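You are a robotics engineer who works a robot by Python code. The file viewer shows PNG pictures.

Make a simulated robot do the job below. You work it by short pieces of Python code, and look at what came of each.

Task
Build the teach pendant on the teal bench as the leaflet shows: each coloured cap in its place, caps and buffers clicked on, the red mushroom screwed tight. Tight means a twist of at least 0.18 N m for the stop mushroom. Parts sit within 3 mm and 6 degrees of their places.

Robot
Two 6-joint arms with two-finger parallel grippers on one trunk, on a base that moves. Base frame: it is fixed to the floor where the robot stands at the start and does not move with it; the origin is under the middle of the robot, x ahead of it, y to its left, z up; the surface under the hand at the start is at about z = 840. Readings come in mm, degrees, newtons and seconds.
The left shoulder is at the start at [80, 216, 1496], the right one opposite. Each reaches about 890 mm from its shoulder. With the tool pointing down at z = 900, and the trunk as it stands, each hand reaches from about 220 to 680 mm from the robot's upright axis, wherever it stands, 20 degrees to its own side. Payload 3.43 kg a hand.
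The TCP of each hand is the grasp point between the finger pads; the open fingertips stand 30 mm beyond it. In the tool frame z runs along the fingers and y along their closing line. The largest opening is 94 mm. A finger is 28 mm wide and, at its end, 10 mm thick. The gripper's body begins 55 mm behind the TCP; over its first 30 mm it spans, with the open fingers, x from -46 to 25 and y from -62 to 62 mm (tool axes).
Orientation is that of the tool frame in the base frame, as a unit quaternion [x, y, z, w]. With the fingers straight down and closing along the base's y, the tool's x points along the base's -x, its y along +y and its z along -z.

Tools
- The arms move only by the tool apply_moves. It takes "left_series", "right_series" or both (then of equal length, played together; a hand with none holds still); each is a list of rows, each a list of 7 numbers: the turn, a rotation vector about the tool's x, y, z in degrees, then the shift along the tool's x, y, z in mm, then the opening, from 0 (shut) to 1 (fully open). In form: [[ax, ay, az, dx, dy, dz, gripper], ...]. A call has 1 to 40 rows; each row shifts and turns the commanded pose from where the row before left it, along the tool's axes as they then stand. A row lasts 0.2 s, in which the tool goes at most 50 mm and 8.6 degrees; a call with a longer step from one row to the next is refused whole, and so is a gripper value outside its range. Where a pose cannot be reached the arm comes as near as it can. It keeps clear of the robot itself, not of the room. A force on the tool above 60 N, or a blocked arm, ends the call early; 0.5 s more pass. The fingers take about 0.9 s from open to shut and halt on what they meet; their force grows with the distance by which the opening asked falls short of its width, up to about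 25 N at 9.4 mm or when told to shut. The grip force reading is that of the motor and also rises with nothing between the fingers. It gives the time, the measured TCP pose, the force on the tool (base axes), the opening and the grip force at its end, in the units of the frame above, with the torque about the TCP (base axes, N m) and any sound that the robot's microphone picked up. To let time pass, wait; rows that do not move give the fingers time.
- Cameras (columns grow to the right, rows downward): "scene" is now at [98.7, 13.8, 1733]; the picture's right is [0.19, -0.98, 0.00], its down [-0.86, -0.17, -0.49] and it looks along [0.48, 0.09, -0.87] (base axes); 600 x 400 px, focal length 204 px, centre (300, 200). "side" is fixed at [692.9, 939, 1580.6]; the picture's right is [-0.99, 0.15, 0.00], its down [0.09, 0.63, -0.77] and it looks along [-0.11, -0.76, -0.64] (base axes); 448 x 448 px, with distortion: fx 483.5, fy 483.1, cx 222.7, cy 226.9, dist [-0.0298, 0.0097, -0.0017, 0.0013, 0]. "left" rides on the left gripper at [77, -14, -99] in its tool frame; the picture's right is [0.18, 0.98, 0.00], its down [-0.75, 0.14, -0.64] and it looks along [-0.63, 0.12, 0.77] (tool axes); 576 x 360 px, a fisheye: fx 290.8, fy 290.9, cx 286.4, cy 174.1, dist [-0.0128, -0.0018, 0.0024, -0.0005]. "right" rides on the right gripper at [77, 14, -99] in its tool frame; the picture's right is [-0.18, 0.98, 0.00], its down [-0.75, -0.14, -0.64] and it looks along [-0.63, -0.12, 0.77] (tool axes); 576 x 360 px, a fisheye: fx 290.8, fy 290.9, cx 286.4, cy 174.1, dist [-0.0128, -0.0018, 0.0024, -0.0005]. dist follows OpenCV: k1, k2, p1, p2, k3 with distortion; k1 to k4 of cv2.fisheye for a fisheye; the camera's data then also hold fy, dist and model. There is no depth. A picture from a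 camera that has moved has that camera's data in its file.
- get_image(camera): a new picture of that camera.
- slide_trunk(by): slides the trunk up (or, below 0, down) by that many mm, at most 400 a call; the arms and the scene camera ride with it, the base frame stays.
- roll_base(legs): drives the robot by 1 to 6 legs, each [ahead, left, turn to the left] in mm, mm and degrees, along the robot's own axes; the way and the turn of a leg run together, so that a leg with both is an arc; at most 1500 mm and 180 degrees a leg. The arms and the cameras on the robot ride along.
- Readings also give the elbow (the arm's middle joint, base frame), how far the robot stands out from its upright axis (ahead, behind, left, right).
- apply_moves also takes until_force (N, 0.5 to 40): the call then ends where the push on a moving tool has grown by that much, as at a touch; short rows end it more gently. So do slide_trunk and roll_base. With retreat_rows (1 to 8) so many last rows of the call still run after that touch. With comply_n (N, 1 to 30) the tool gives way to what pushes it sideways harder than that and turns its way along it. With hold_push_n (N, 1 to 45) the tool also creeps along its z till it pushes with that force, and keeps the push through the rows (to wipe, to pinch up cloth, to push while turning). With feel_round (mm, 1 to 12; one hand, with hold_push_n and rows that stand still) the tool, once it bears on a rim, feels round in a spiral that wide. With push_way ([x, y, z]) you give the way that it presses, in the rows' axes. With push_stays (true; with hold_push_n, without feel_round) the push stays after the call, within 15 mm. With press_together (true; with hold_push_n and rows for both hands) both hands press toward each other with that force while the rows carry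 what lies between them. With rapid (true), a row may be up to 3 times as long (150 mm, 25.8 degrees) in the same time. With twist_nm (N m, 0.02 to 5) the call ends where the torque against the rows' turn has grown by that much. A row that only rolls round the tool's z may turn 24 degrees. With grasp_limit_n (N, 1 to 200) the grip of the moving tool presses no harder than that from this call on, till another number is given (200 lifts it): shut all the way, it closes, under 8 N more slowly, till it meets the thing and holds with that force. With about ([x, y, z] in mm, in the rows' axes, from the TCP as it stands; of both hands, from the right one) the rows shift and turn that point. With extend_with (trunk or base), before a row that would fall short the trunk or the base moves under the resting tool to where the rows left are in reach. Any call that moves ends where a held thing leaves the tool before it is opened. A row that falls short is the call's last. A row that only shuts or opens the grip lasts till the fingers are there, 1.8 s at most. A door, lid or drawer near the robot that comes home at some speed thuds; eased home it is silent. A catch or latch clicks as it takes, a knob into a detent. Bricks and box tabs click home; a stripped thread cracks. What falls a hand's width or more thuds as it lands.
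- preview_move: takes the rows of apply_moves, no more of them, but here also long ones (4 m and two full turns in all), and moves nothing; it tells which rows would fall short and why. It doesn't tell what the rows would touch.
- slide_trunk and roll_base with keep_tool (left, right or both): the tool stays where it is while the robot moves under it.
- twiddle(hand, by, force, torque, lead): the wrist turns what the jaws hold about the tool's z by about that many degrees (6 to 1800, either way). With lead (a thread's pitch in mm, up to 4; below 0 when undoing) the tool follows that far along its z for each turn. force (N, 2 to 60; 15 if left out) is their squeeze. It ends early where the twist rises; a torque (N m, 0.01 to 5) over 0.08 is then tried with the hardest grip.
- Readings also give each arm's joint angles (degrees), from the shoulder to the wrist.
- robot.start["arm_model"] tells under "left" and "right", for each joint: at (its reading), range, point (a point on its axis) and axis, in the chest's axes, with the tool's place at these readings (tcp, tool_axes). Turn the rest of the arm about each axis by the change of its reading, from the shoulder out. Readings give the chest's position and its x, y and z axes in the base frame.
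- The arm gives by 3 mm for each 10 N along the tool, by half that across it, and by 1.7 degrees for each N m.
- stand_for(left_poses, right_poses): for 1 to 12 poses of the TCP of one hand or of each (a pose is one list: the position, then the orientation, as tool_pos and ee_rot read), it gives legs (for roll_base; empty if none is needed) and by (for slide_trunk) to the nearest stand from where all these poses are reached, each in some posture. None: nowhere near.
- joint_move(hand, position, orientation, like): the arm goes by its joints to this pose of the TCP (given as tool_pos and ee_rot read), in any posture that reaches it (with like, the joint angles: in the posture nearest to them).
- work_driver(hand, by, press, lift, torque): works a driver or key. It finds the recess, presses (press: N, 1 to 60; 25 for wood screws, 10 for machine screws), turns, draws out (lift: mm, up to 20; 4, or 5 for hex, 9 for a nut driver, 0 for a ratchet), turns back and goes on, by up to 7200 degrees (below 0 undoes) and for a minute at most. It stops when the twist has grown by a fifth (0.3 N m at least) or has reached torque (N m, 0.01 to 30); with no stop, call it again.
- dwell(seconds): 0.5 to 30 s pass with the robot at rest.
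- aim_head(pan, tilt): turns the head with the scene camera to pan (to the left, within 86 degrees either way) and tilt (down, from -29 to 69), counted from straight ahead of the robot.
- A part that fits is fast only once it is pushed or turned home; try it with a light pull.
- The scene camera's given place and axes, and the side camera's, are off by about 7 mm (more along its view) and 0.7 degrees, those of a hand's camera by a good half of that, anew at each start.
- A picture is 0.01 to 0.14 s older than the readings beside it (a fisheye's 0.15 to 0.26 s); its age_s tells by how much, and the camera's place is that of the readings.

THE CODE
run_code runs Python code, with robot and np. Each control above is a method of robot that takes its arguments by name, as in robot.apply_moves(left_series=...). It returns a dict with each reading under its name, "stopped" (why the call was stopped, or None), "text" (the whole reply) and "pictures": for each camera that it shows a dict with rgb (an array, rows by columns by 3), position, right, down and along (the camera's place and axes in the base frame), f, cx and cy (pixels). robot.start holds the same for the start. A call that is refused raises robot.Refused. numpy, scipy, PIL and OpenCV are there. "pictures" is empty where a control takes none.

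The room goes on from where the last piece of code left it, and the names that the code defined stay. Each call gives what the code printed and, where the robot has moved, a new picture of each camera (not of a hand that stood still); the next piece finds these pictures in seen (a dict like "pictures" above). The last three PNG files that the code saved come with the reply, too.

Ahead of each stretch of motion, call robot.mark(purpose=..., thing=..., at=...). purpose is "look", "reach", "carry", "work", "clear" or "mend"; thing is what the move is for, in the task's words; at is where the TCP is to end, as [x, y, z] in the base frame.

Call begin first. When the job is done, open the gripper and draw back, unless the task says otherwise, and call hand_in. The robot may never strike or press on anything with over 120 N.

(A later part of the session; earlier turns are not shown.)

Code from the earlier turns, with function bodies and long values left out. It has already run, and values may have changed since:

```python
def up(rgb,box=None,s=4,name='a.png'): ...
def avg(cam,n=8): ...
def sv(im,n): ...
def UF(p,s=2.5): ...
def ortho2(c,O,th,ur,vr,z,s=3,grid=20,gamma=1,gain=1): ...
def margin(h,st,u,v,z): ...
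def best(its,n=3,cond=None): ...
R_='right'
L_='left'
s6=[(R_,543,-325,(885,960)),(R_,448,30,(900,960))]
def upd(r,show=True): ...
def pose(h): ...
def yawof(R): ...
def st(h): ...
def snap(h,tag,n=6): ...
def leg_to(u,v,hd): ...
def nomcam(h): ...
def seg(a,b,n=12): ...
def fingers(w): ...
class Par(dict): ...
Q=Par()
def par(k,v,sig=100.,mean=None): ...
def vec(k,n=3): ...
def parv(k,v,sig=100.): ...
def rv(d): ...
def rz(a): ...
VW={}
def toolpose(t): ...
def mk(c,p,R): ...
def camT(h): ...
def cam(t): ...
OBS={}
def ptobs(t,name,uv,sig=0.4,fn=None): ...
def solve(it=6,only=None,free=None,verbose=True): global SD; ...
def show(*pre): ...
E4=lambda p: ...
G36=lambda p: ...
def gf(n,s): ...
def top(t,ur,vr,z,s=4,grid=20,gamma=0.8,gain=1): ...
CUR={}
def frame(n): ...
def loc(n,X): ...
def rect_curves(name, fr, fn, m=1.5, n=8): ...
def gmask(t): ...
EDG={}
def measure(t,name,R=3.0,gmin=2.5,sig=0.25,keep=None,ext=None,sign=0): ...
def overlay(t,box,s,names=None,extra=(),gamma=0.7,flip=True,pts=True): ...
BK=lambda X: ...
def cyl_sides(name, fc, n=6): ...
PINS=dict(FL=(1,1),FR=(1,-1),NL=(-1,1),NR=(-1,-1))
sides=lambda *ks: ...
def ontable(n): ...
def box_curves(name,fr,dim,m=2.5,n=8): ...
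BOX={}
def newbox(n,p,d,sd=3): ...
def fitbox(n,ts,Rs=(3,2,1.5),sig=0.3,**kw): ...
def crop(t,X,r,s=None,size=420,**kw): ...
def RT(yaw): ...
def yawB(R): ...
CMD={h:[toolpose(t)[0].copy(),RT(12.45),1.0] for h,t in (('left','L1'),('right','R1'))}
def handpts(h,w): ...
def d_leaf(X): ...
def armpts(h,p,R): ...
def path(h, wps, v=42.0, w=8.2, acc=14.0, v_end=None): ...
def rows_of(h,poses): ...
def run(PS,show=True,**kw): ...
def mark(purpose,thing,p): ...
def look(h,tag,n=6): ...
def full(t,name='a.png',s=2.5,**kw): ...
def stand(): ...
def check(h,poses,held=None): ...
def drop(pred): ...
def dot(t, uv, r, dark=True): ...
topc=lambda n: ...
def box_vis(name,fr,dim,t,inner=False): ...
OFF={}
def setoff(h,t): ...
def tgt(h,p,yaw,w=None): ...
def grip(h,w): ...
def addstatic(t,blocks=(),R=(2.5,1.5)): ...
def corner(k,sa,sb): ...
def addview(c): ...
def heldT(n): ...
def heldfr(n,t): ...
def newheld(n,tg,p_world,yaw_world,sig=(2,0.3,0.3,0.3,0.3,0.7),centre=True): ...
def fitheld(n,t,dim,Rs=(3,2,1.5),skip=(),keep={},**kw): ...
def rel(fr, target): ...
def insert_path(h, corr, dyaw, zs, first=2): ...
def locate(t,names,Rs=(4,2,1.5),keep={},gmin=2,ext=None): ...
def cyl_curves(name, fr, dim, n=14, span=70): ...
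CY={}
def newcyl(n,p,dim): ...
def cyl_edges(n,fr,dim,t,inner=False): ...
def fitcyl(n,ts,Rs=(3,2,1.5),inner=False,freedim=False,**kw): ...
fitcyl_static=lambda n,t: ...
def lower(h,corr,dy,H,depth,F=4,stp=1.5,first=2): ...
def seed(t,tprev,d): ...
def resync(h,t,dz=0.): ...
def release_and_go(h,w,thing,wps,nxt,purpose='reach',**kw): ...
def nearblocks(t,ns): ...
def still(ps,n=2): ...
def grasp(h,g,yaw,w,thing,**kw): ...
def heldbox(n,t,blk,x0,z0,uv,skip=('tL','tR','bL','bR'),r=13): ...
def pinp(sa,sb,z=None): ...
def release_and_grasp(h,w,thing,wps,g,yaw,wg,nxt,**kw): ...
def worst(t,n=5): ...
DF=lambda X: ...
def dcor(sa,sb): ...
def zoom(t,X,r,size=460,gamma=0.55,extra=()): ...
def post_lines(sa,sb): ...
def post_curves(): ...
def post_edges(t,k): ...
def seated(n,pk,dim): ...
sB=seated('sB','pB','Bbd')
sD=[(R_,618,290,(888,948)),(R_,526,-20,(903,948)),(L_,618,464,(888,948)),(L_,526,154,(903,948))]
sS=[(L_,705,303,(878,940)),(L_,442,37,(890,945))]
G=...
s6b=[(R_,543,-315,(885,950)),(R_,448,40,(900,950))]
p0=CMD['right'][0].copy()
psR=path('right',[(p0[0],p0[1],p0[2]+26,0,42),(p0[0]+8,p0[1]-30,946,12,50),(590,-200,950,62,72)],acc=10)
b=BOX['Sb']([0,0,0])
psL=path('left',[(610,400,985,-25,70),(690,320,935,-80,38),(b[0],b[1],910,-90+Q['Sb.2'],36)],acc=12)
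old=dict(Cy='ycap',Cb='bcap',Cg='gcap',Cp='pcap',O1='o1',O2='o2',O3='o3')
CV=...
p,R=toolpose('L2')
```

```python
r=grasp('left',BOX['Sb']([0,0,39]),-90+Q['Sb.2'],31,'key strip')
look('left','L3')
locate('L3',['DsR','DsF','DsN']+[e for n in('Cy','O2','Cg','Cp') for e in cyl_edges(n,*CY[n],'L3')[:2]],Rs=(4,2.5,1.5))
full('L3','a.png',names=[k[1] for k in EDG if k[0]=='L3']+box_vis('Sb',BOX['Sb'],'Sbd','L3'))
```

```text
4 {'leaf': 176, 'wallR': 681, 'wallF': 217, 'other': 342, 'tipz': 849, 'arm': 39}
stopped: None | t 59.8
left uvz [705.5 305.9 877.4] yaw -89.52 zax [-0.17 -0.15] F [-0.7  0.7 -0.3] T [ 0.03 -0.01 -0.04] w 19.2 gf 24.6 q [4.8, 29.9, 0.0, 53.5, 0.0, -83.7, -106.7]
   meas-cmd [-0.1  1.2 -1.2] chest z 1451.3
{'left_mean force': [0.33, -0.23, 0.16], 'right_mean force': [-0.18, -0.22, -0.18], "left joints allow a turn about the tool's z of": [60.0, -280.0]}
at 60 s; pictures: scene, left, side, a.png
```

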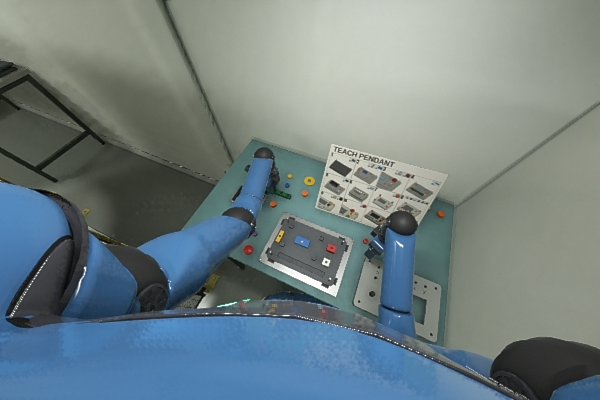

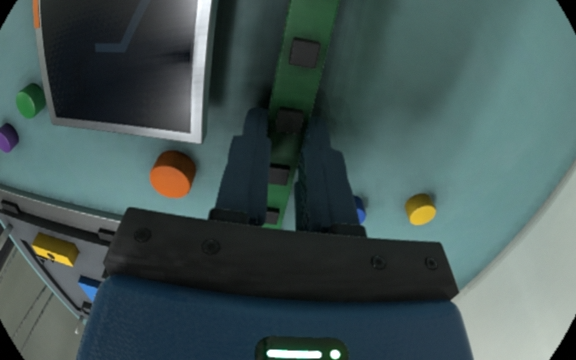

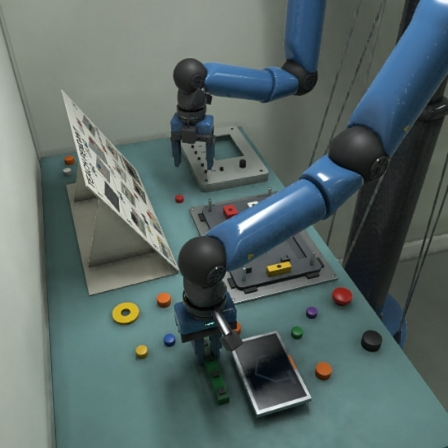

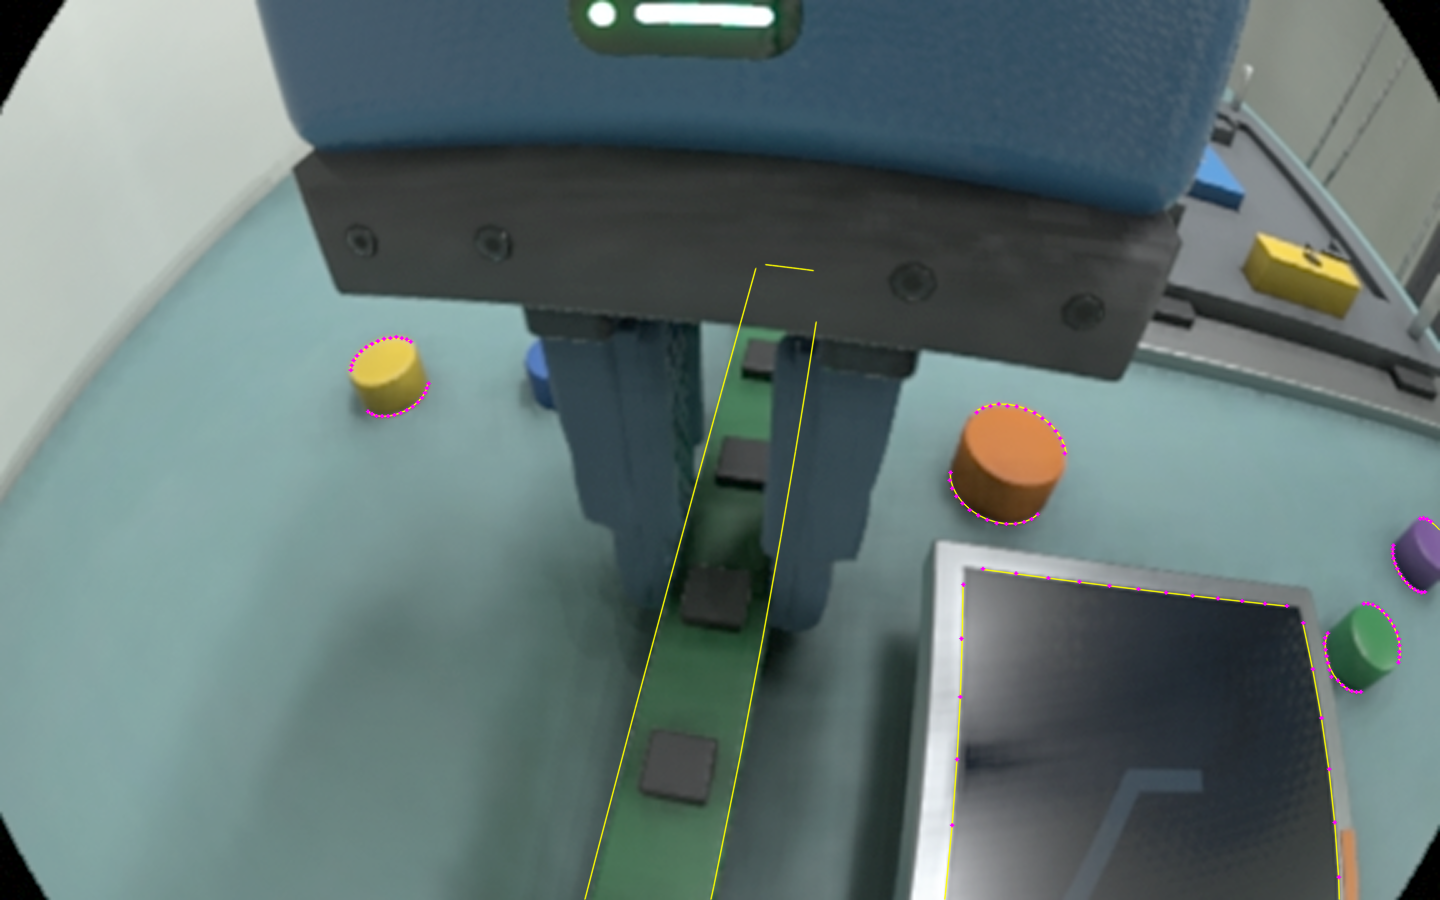

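```python
parv('key',[34,5.8,2],[0.5,0.7,1])
def key_curves(nm,fr):
    for i in range(6): rect_curves(f'{nm}k{i}',fr,(lambda i:lambda:(0,(i-2.5)*Q['key.0'],Q['key.1'],Q['key.1'],Q['Sbd.2']+Q['key.2']))(i),m=2,n=4)
    for i in range(6): rect_curves(f'{nm}q{i}',fr,(lambda i:lambda:(0,(i-2.5)*Q['key.0'],Q['key.1'],Q['key.1'],Q['Sbd.2']))(i),m=2,n=4)
def key_edges(nm,fr,t,idx):
    cp=cam(t)['position']; out=[]
    for i in idx:
        d=cp-fr([0,(i-2.5)*34,18])
        for s,x in (('F',d[0]),('N',-d[0]),('L',d[1]),('R',-d[1])): out.append(f'{nm}{"q" if x>6 else "k"}{i}{s}')
    return out
key_curves('Sb',BOX['Sb'])
for R in (2.5,1.5):
    for t,idx in (('L2',range(5)),('L0',range(1,6))):
        for e in key_edges('Sb',BOX['Sb'],t,idx):
            if not(t=='L0' and e[-1]=='F'): measure(t,e,R,gmin=4)
    solve(3)
show('key','Sb','Sbd')
newheld('hS','L3',BOX['Sb']([0,0,0]),Q['Sb.2'],sig=(2,.3,1,.4,.3,.3))
OBS[('L3','hSontable')]=lambda:np.array([(heldfr('hS','L3')([0,0,0])[2]-Q['tz'])/0.3])
def fitstrip(n,t,tg,idx,Rs=(2.5,1.5),edges=('tF','bN')):
    fr=heldfr(n,tg); nm=n+t; key_curves(nm,fr); box_curves(nm,fr,'Sbd',n=14)
    for R in Rs:
        for e in key_edges(nm,fr,t,idx)+[nm+e for e in edges]: measure(t,e,R,gmin=3)
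        solve(4,only=lambda k:k[1].startswith(n),free=lambda p:p.startswith(n+'.'),verbose=False)
    return fr
fitstrip('hS','L3','L3',[2,3,4]); solve(3); show('hS','dL3'); worst('L3'); print(setoff('left','L3'))
sv(overlay('L3',(240,0,360,230),4.5),'b.png')
ph,Rh=heldT('hS'); print(ph)
def tcp_for(n,target,yaw_part):
    ph,Rh=heldT(n); yaw=yaw_part-Q[n+'.3']*1.0; R=RT(yaw); return np.asarray(target)-R@ph,yaw
g,yw=tcp_for('hS',BK([Q['pS.0'],Q['pS.1'],8]),Q['B.3']); print(g,yw)
t_=tgt('left',g,yw); p0=CMD['left'][0]
ps=path('left',[(p0[0],p0[1],p0[2]+30,-90),(p0[0]-40,p0[1]-20,938,-90),(540,140,947,-90),(t_[0]+8,t_[1]+10,938,t_[3]),(t_[0],t_[1],t_[2]+12,t_[3]),t_],v=36,acc=9)
held=np.array([[x,y,39.] for x in np.linspace(-98,98,9) for y in(-10,10)])
print(len(ps),check('left',ps,held))
pins=np.array([pinp(*v) for v in PINS.values()])
def pinclear(ps,held):
    m=1e9
    for p,R,g in ps:
        X=held@R.T+p; d=X[:,None]-pins[None]; m=min(m,np.hypot(np.maximum(np.hypot(d[...,0],d[...,1])-4,0),np.maximum(d[...,2],0)).min())
    return round(m,1)
print('pins',pinclear(ps,held))
```

```text
cost 1080.6 n 409 last step 0.137
cost 1091.7 n 409 last step 0.393
key.0=34.13(0.05) key.1=5.84(0.04) key.2=3.28(0.22)
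Sb.0=705.32(0.43) Sb.1=303.51(0.42) Sb.2=0.19(0.06)
Sbd.0=9.65(0.07) Sbd.1=97.16(0.16) Sbd.2=18.01(0.15)
cost 1096.0 n 415 last step 0.013
hS.0=-1.85(0.40) hS.1=-0.19(0.14) hS.2=37.49(0.42) hS.3=90.02(0.09) hS.4=-0.36(0.21) hS.5=0.14(0.20)
dL3.0=0.18(0.43) dL3.1=-0.42(0.46) dL3.2=0.09(0.29) dL3.3=-0.03(0.06) dL3.4=0.03(0.04) dL3.5=0.03(0.04)
[(0.98, 'hSL3bN'), (0.52, 'hSL3k3R'), (0.4, 'hSL3tF'), (0.37, 'CgcB'), (0.33, 'hSL3q3N')]
[-0.44312397  0.63631487 -1.13391249  0.30954611]
[-1.85422165 -0.18695453 37.48880477]
[441.34865973  39.51002271 905.01988784] -89.94756169449978
16 {'leaf': 116, 'wallR': 453, 'wallF': 217, 'other': 134, 'tipz': 857, 'arm': 32}
pins 13.4
at 60 s; pictures: b.png
```

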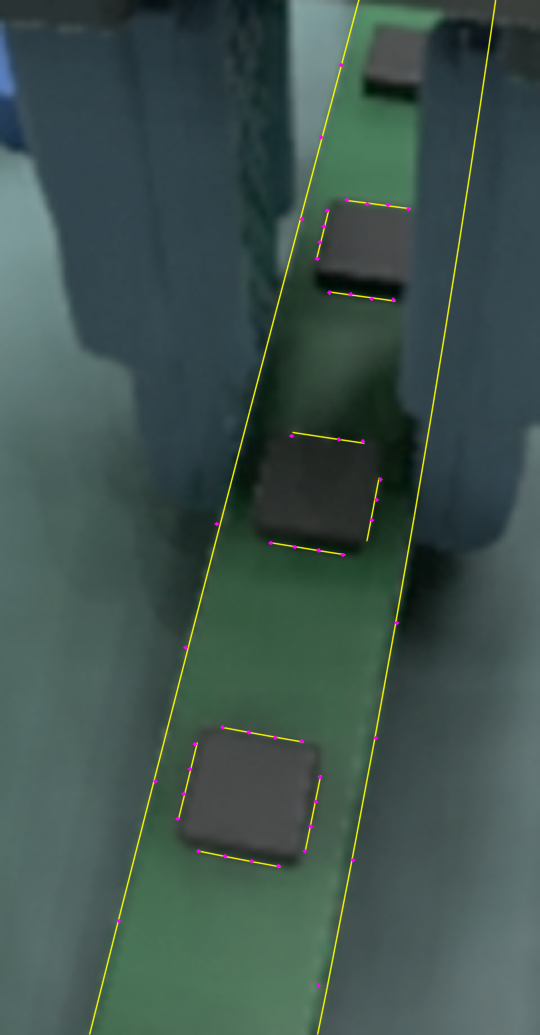

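```python
mark('carry','key strip',g)
r=run({'left':still(ps)})
look('left','L4'); look('right','R20')
full('L4','a.png',names=sides('pS','out')+['sBtN','sBtL','sBtF','sBtR']); sv(overlay('R20',(440,40,576,290),4.2,names=sides('pS')),'b.png')
```

```text
stopped: None | t 63.5
left uvz [443.2  38.1 906.4] yaw -89.93 zax [ 0.07 -0.09] F [0.6 0.6 0.1] T [ 0.01 -0.01  0.03] w 19.2 gf 25.2 q [-37.5, -14.8, 0.0, 115.1, 0.0, -100.4, -64.9]
   meas-cmd [ 1.4 -0.8  0.2] chest z 1451.3
{'left_mean force': [0.59, -0.16, -0.51], 'right_mean force': [0.0, 0.03, -0.18], "left joints allow a turn about the tool's z of": [100.0, -230.0]}
at 64 s; pictures: scene, left, side, a.png, b.png
```

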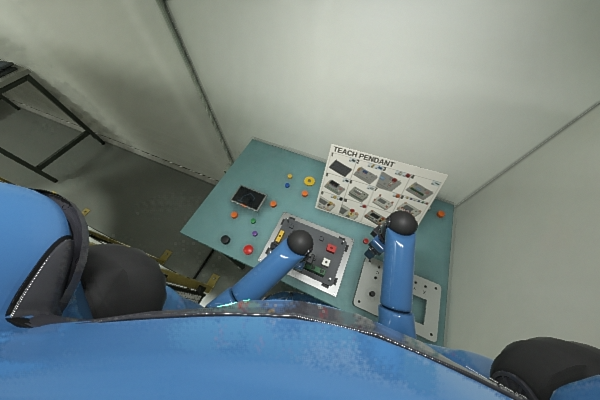

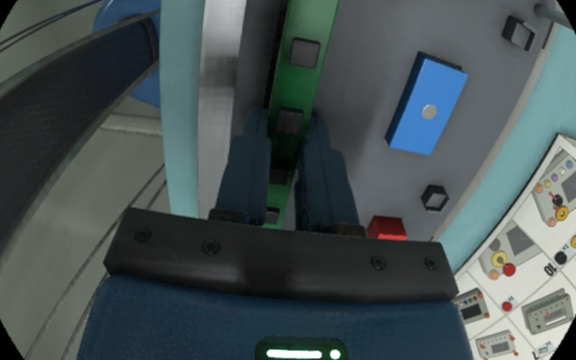

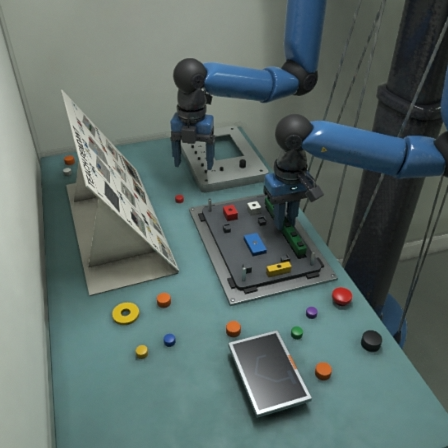

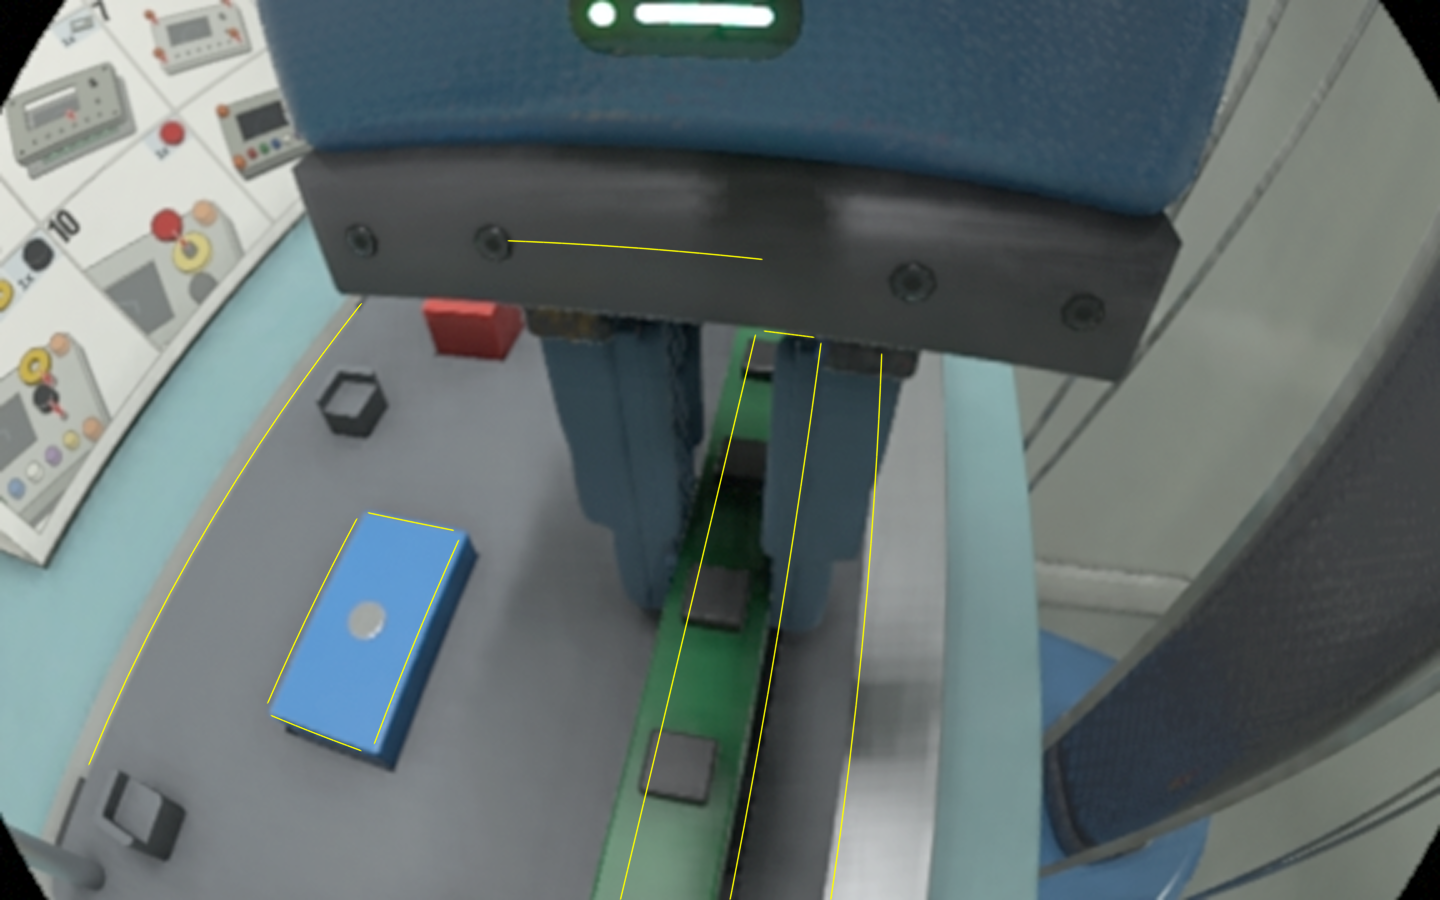

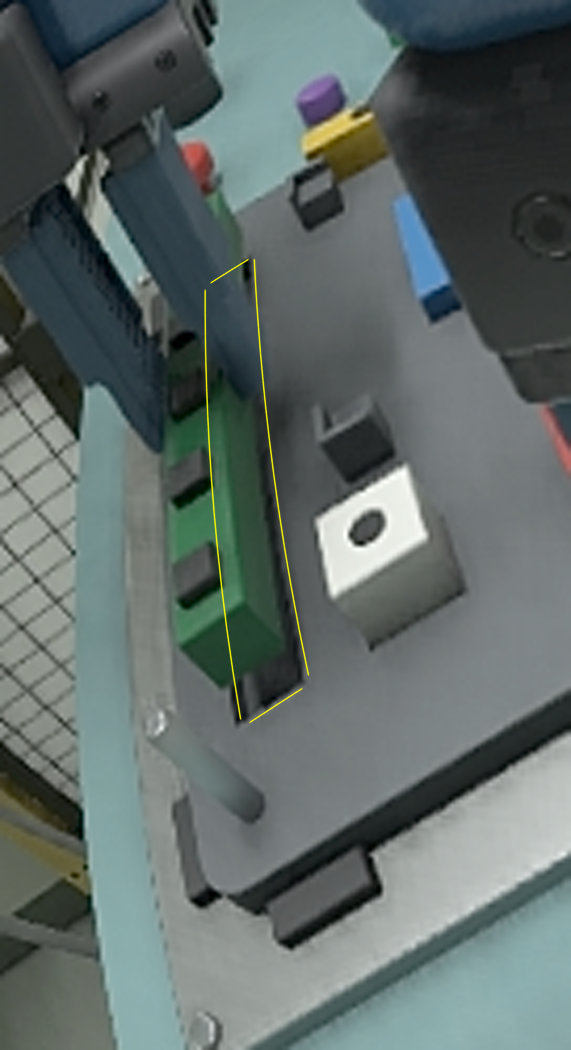

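```python
ptobs('L4','sBdot',dot('L4',UF((366,620)),11),0.3,lambda:sB([0,0,Q['Bbd.2']+0.5]))
solve(4,only=lambda k:k[0]=='L4',free=lambda p:p.startswith('dL4.'),verbose=False)
locate('L4',['sBtF','sBtL','sBtR','outF']+post_edges('L4','FL')+post_edges('L4','FR'),Rs=(2.5,1.5),gmin=3)
measure('L4','outN',4,keep=lambda i:i>5)
for i in range(6): Q[f'dR20.{i}']=0
seed('R20','R19',np.zeros(3))
locate('R20',['pSR','outR','pinNR+','pinNR-','CrcT','CrcB','sWtF','sWtR','sWtL','sWtN'],Rs=(3,2,1.5)); ptobs('R20','scrFR',UF((637,479)),0.4)
OBS[('R20','same')]=lambda:np.r_[(toolpose('R20')[0]-toolpose('R19')[0])/0.2]
solve(4)
parv('hS2',vec('hS',6),(1,.3,.5,.4,.4,.4))
fr=fitstrip('hS2','L4','L4',[2,3,4],edges=('tF',))
measure('L4','hS2L4bN',1.5,keep=lambda i:i>7)
box_curves('hS2R20',fr,'Sbd')
for R in (2.5,1.5):
    for e in ('bR','vFR','vNR','tR'): measure('R20','hS2R20'+e,R,gmin=3)
    measure('R20','hS2R20bF',R,keep=lambda i:i<3)
    solve(3)
show('hS','hS2','dL4','pS','out'); worst('L4',8); worst('R20')
d,dy,tl=rel(fr,BK([Q['pS.0'],Q['pS.1'],0])); print(d,dy,tl,setoff('left','L4'))
sv(overlay('L4',(200,0,576,240),3.8),'a.png'); sv(overlay('R20',(480,80,560,200),8),'b.png')
```

```text
cost 1150.6 n 427 last step 0.008
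cost 1202.1 n 433 last step 0.035
cost 1200.9 n 433 last step 0.009
hS.0=-1.72(0.34) hS.1=-0.17(0.13) hS.2=37.58(0.35) hS.3=89.98(0.08) hS.4=-0.28(0.21) hS.5=0.11(0.20)
hS2.0=-1.26(0.34) hS2.1=-0.34(0.13) hS2.2=37.19(0.33) hS2.3=90.04(0.08) hS2.4=-0.69(0.22) hS2.5=0.79(0.19)
dL4.0=1.00(0.40) dL4.1=0.34(0.39) dL4.2=0.61(0.31) dL4.3=-0.01(0.06) dL4.4=0.07(0.06) dL4.5=-0.04(0.06)
pS.0=-66.17(0.14) pS.1=0.16(0.05) pS.2=10.62(0.03) pS.3=98.73(0.11)
out.0=95.46(0.15) out.1=139.94(0.15)
[(2.33, 'outN'), (1.01, 'hS2L4k3F'), (0.64, 'hS2L4k2F'), (0.34, 'poFRbeA'), (0.33, 'poFRliB'), (0.31, 'hS2L4tF'), (0.3, 'poFLseA'), (0.29, 'poFRbeB')]
[(0.65, 'hS2R20vFR'), (0.39, 'hS2R20bR'), (0.28, 'CrcT'), (0.24, 'pinNR-'), (0.23, 'scrFR')]
[ 2.49743466  0.09748667 10.54541532] -0.01714387465647417 [ 0.73020954 -0.71920222] [1.99519964 0.16020063 0.92776388 0.26859738]
at 64 s; pictures: a.png, b.png
```

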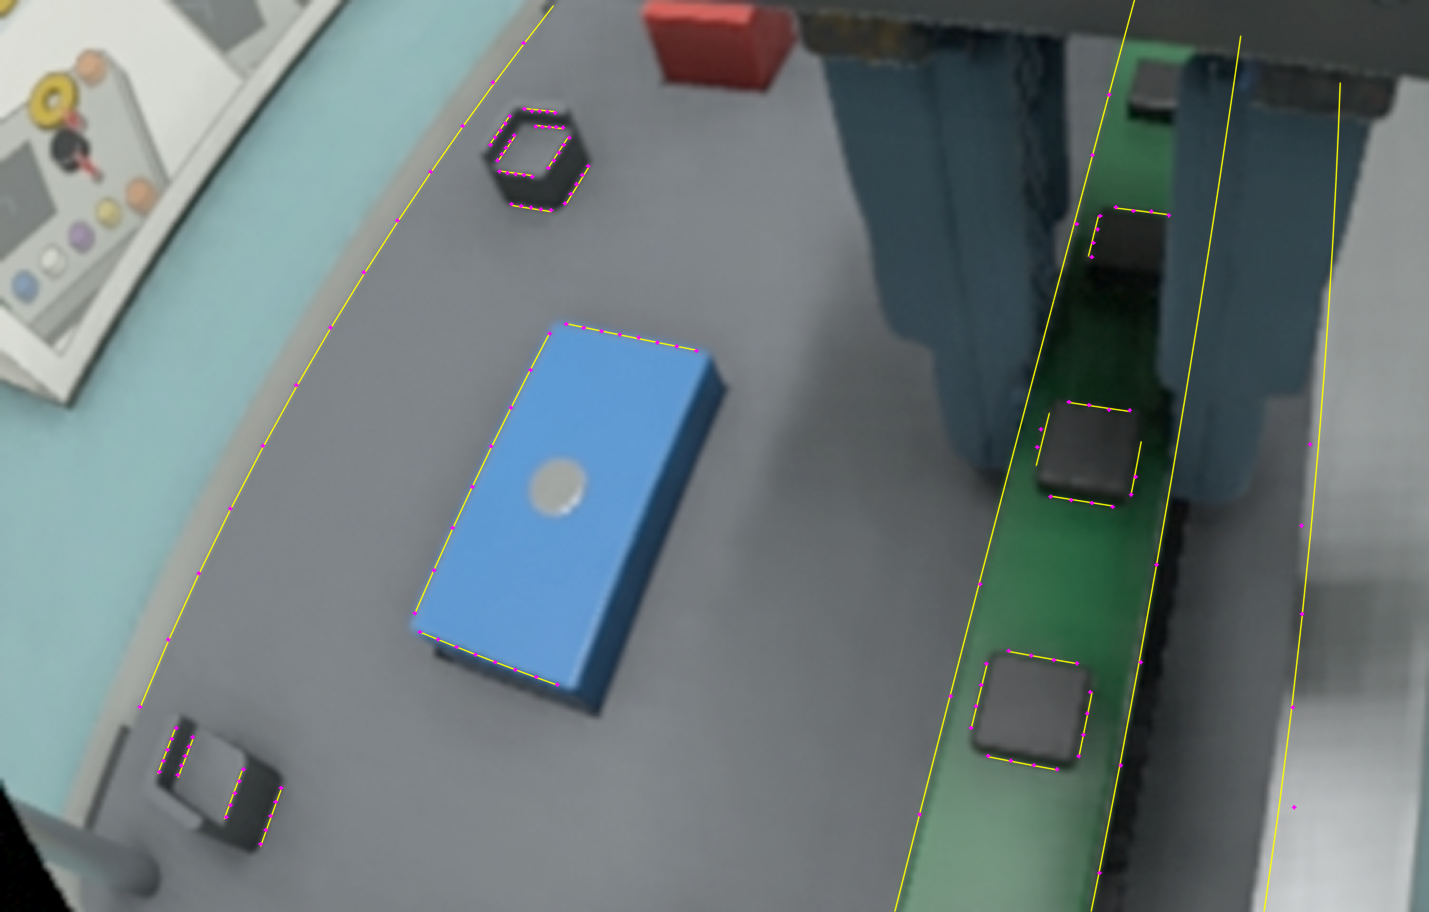

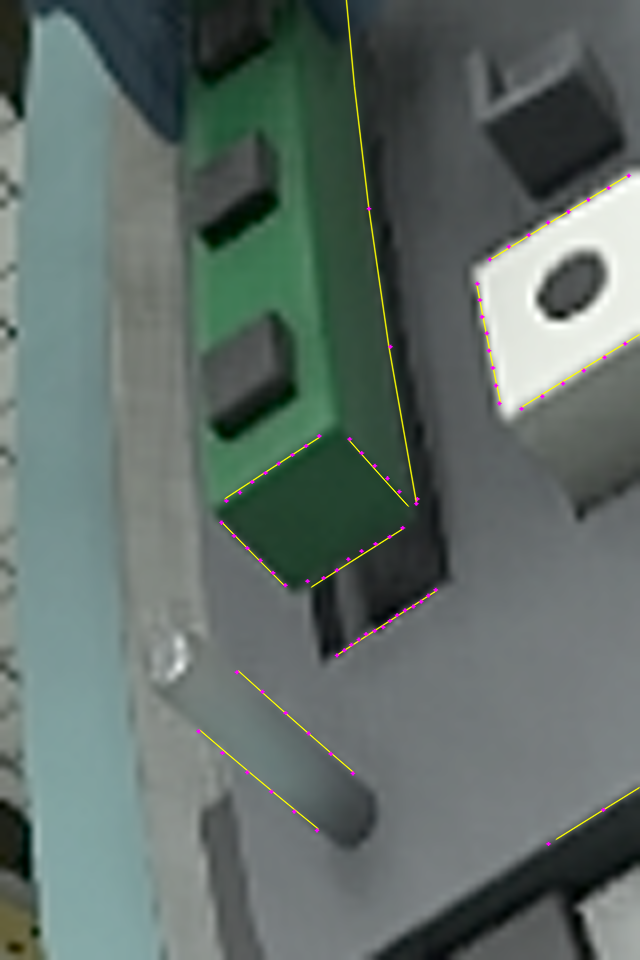

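```python
drop(lambda k:k==('L4','outN') or k[1] in('hS2L4k3F','hS2R20vFR')); solve(3)
d,dy,tl=rel(fr,BK([Q['pS.0'],Q['pS.1'],0])); d1=rel(heldfr('hS','L4'),BK([Q['pS.0'],Q['pS.1'],0]))[0]; print(d,d1,dy)
d=(d+d1)/2
mark('carry','key strip',g-[0,0,15])
r=lower('left',-d,-dy,d[2],6.6)
look('left','L5'); seed('L5','L4',CMD['left'][0]-VW['L4']['cmd'][0])
locate('L5',['sBtF','sBtL','sBtR','outF']+post_edges('L5','FL')+post_edges('L5','FR'),Rs=(3,2,1.5),gmin=3)
print(toolpose('L5')[0]-toolpose('L4')[0], rel(heldfr('hS','L5'),BK([Q['pS.0'],Q['pS.1'],0])))
full('L5','a.png'); c=avg('right',4); up(c['rgb'][::-1,::-1],(0,80,136,300),5,'b.png')
```

```text
cost 1176.8 n 433 last step 0.006
[ 2.45474982  0.05424196 10.4762112 ] [ 2.66880829 -0.3526419  10.13618999] -0.07543551093125325
stopped: stopped in row 10 (left hand): the force on the tool changed by as much as was asked; the commanded pose now lies on the row's line, as far along as the tool got | t 66.1
left uvz [440.4  38.  890.2] yaw -89.93 zax [ 0.16 -0.01] F [ 0.2 -0.1  1.7] T [-0.02 -0.01 -0.02] w 19.2 gf 25.3 q [-37.8, -15.3, 0.0, 112.6, 0.0, -97.3, -64.7]
   meas-cmd [0. 0. 0.] chest z 1451.2
{"left joints allow a turn about the tool's z of": [100.0, -230.0], 'stopped in row 10 (left hand)': "the force on the tool changed by as much as was asked; the commanded pose now lies on the row's line, as far along as the tool got"}
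stopped at commanded depth 17.3..18.8; rim expected at 10.3, floor at 16.9
[ -3.01512147  -0.01839083 -16.8710108 ] (array([-0.30875833, -0.34965747, -6.73597538]), np.float64(-0.05159510387308071), array([ 0.27819302, -0.09126139]))
at 66 s; pictures: scene, left, side, a.png, b.png
```

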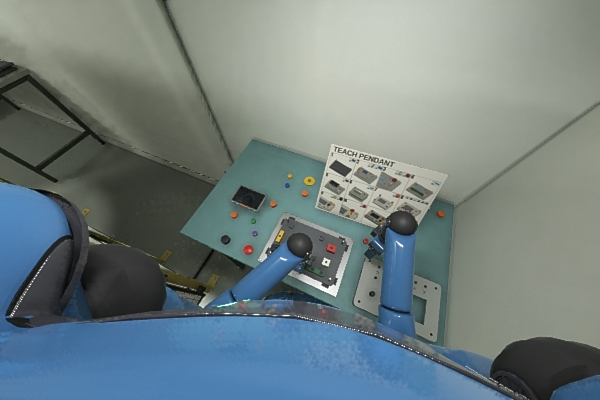

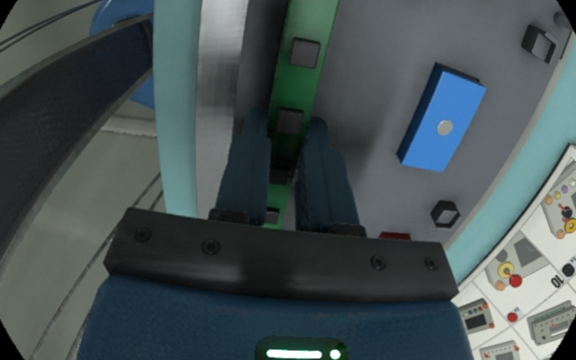

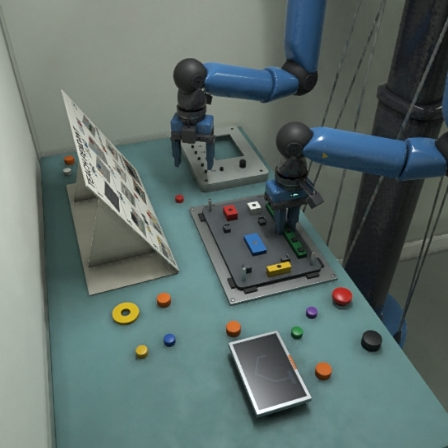

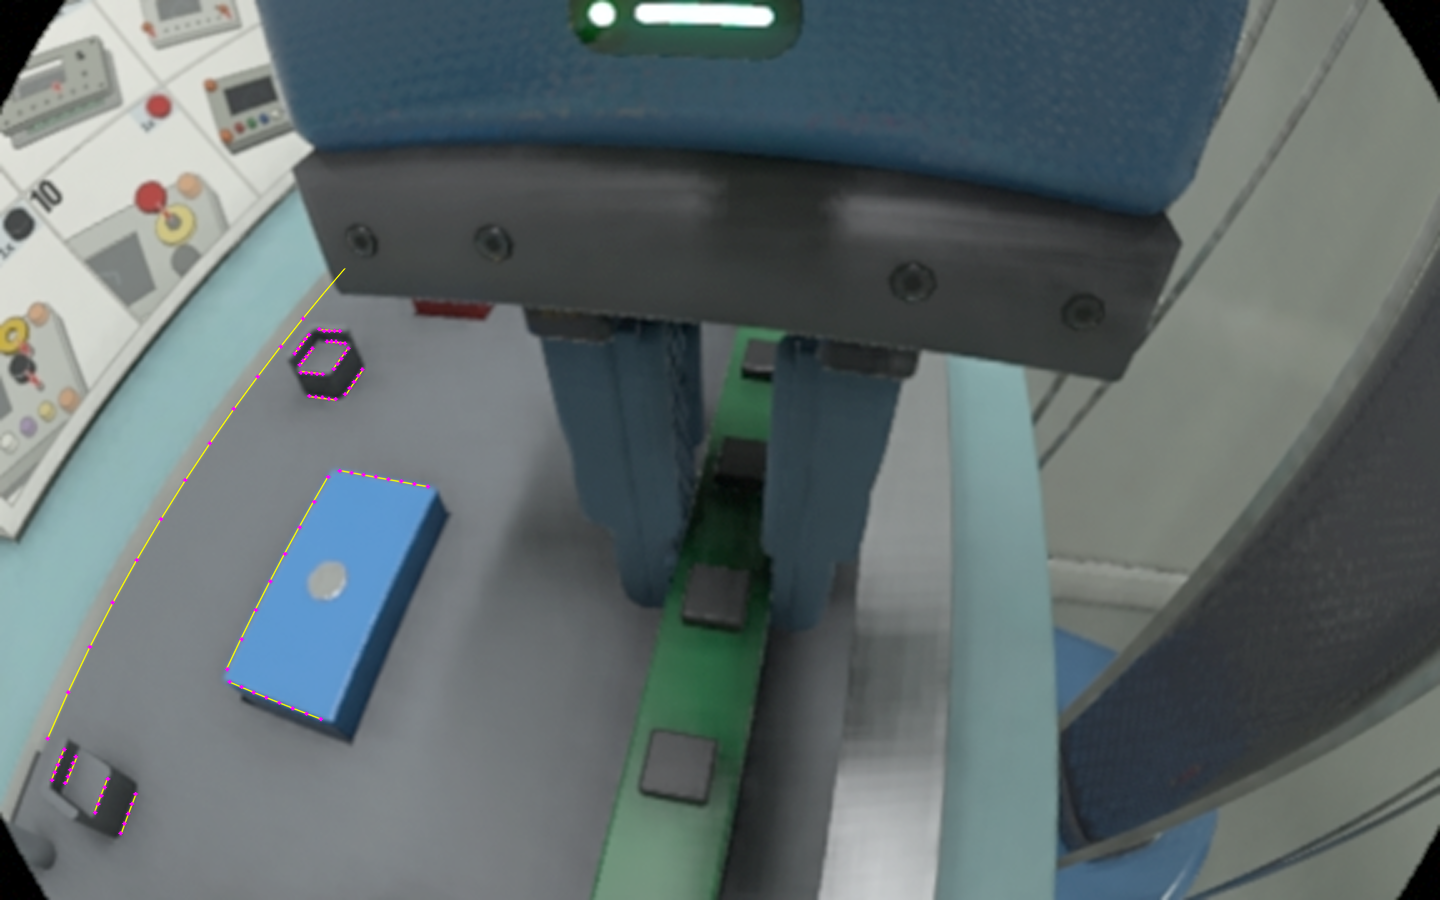

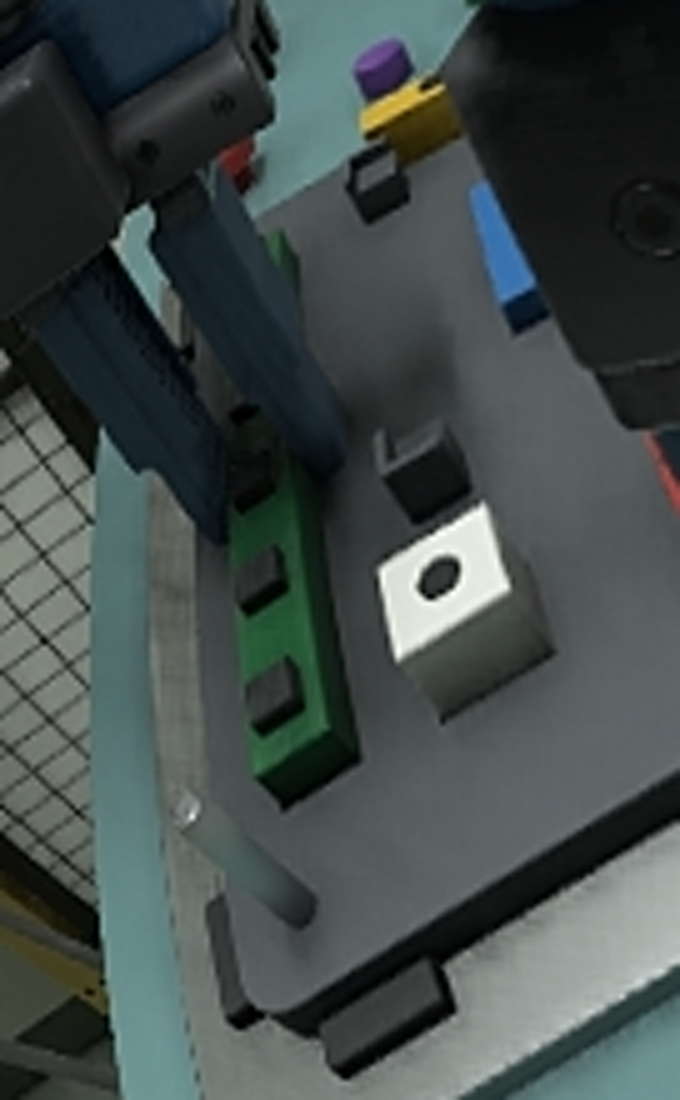

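```python
SC2=addview(snap('scene','SC2')); 
sv(ortho2(cam('SC2'),(0,0),0,(-300,900),(100,1500),0,0.8,100,gamma=.6),'a.png')
parv('F',[483,-328,863.5,180],[10,10,3,3]); FS=lambda X:loc('F',X)
parv('Fo',[95,140,23.5],2); rect_curves('Fo',FS,lambda:(0,0,*vec('Fo',2),0),m=14,n=14); rect_curves('Fb',FS,lambda:(0,0,*vec('Fo',2),-Q['Fo.2']),m=14,n=14)
parv('Fw',[17.7,30,42,67],3); rect_curves('Fw',FS,lambda:(*vec('Fw',4),0),m=4,n=12)
parv('Fh',[76.8,122,4.7],[1,1,1]); parv('Fp',[-67,34,3.8,7],[3,.5,1,2]); parv('Fk',[-24,-88,4.2,10],[3,3,1,3]); parv('Fs',[36,-88,9,20],[3,3,1,4])
def ring_pts(c,r,n=16,t0=0,t1=2*np.pi): t=np.linspace(t0,t1,n,endpoint=False); return np.asarray(c,float)+np.stack([r*np.cos(t),r*np.sin(t),0*t],-1)
def peg_curves(name,fr,fn):
    # fn -> (a,b,r,h) ; far top arc, near bottom arc, flanks
    def arc(top):
        def f(cp):
            a,b,r,h=fn(); o=fr([a,b,0]); ea=fr([a+1,b,0])-o; eb=fr([a,b+1,0])-o; t0=np.arctan2((cp-o)@eb,(cp-o)@ea)+(np.pi if top else 0)
            t=t0+np.radians(np.linspace(-60,60,7)); return fr(np.stack([a+r*np.cos(t),b+r*np.sin(t),np.full(7,h if top else 0)],-1))
        return f
    CUR[name+'T']=arc(True); CUR[name+'B']=arc(False)
    cyl_sides(name+'S',lambda:(lambda a,b,r,h:(fr([a,b,1]),fr([a,b,h-1.5]),r))(*fn()),n=4)
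def shell_curves(nm,fr):
    rect_curves(nm+'o',fr,lambda:(0,0,*vec('Fo',2),0),m=14,n=14); rect_curves(nm+'b',fr,lambda:(0,0,*vec('Fo',2),-Q['Fo.2']),m=14,n=14); rect_curves(nm+'w',fr,lambda:(*vec('Fw',4),0),m=4,n=12)
    for k,(sa,sb) in PINS.items(): CUR[nm+'h'+k]=(lambda sa,sb:lambda cp:fr(ring_pts([sa*Q['Fh.0'],sb*Q['Fh.1'],0],Q['Fh.2'],12)))(sa,sb)
    for i in range(6): peg_curves(f'{nm}p{i}',fr,(lambda i:lambda:(Q['Fp.0'],(2.5-i)*Q['Fp.1'],Q['Fp.2'],Q['Fp.3']))(i))
    peg_curves(nm+'k',fr,lambda:tuple(vec('Fk',4))); peg_curves(nm+'s',fr,lambda:tuple(vec('Fs',4)))
shell_curves('F',FS)
drop(lambda k:k[1] in('hole1','hole2') or k==('same','hole1'))
def hole(fr,k): sa,sb=PINS[k]; return lambda:fr([sa*Q['Fh.0'],sb*Q['Fh.1'],0])
for t,k,uv in [('R0','NR',(848,638)),('R0','NL',(1193,490)),('R0','FL',(1333,691)),('R14','NR',(1104,333)),('R14','FR',(1339,730)),('R15','FR',(1381,709)),('R17','NR',(1201,449)),('R19','NR',(626,753)),('R16','NL',(1384,752)),('R12','NL',(1264,367)),('R10','NR',(1353,391))]:
    ptobs(t,'Fc'+k,UF(uv),0.5,hole(FS,k))
solve(5,only=lambda k:k[1][:2]=='Fc',free=lambda p:p[0]=='F'); show('F','Fh')
allF=sides('Fo','Fw')+['Fh'+k for k in PINS]+[f'Fp{i}{e}' for i in range(6) for e in 'TB']+['FkT','FkB','FsT','FsB']
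sv(overlay('R0',(20,0,270,185),5.5,names=allF),'b.png'); sv(overlay('R14',(0,20,180,250),5,names=allF+sides('Fb')),'c.png')
```

```text
cost 2.9 n 6 last step 0.006
F.0=483.13(0.16) F.1=-326.69(0.29) F.2=865.81(0.24) F.3=180.18(0.07)
Fh.0=76.67(0.15) Fh.1=122.11(0.23) Fh.2=4.70(0.00)
at 66 s; pictures: a.png, b.png, c.png
```

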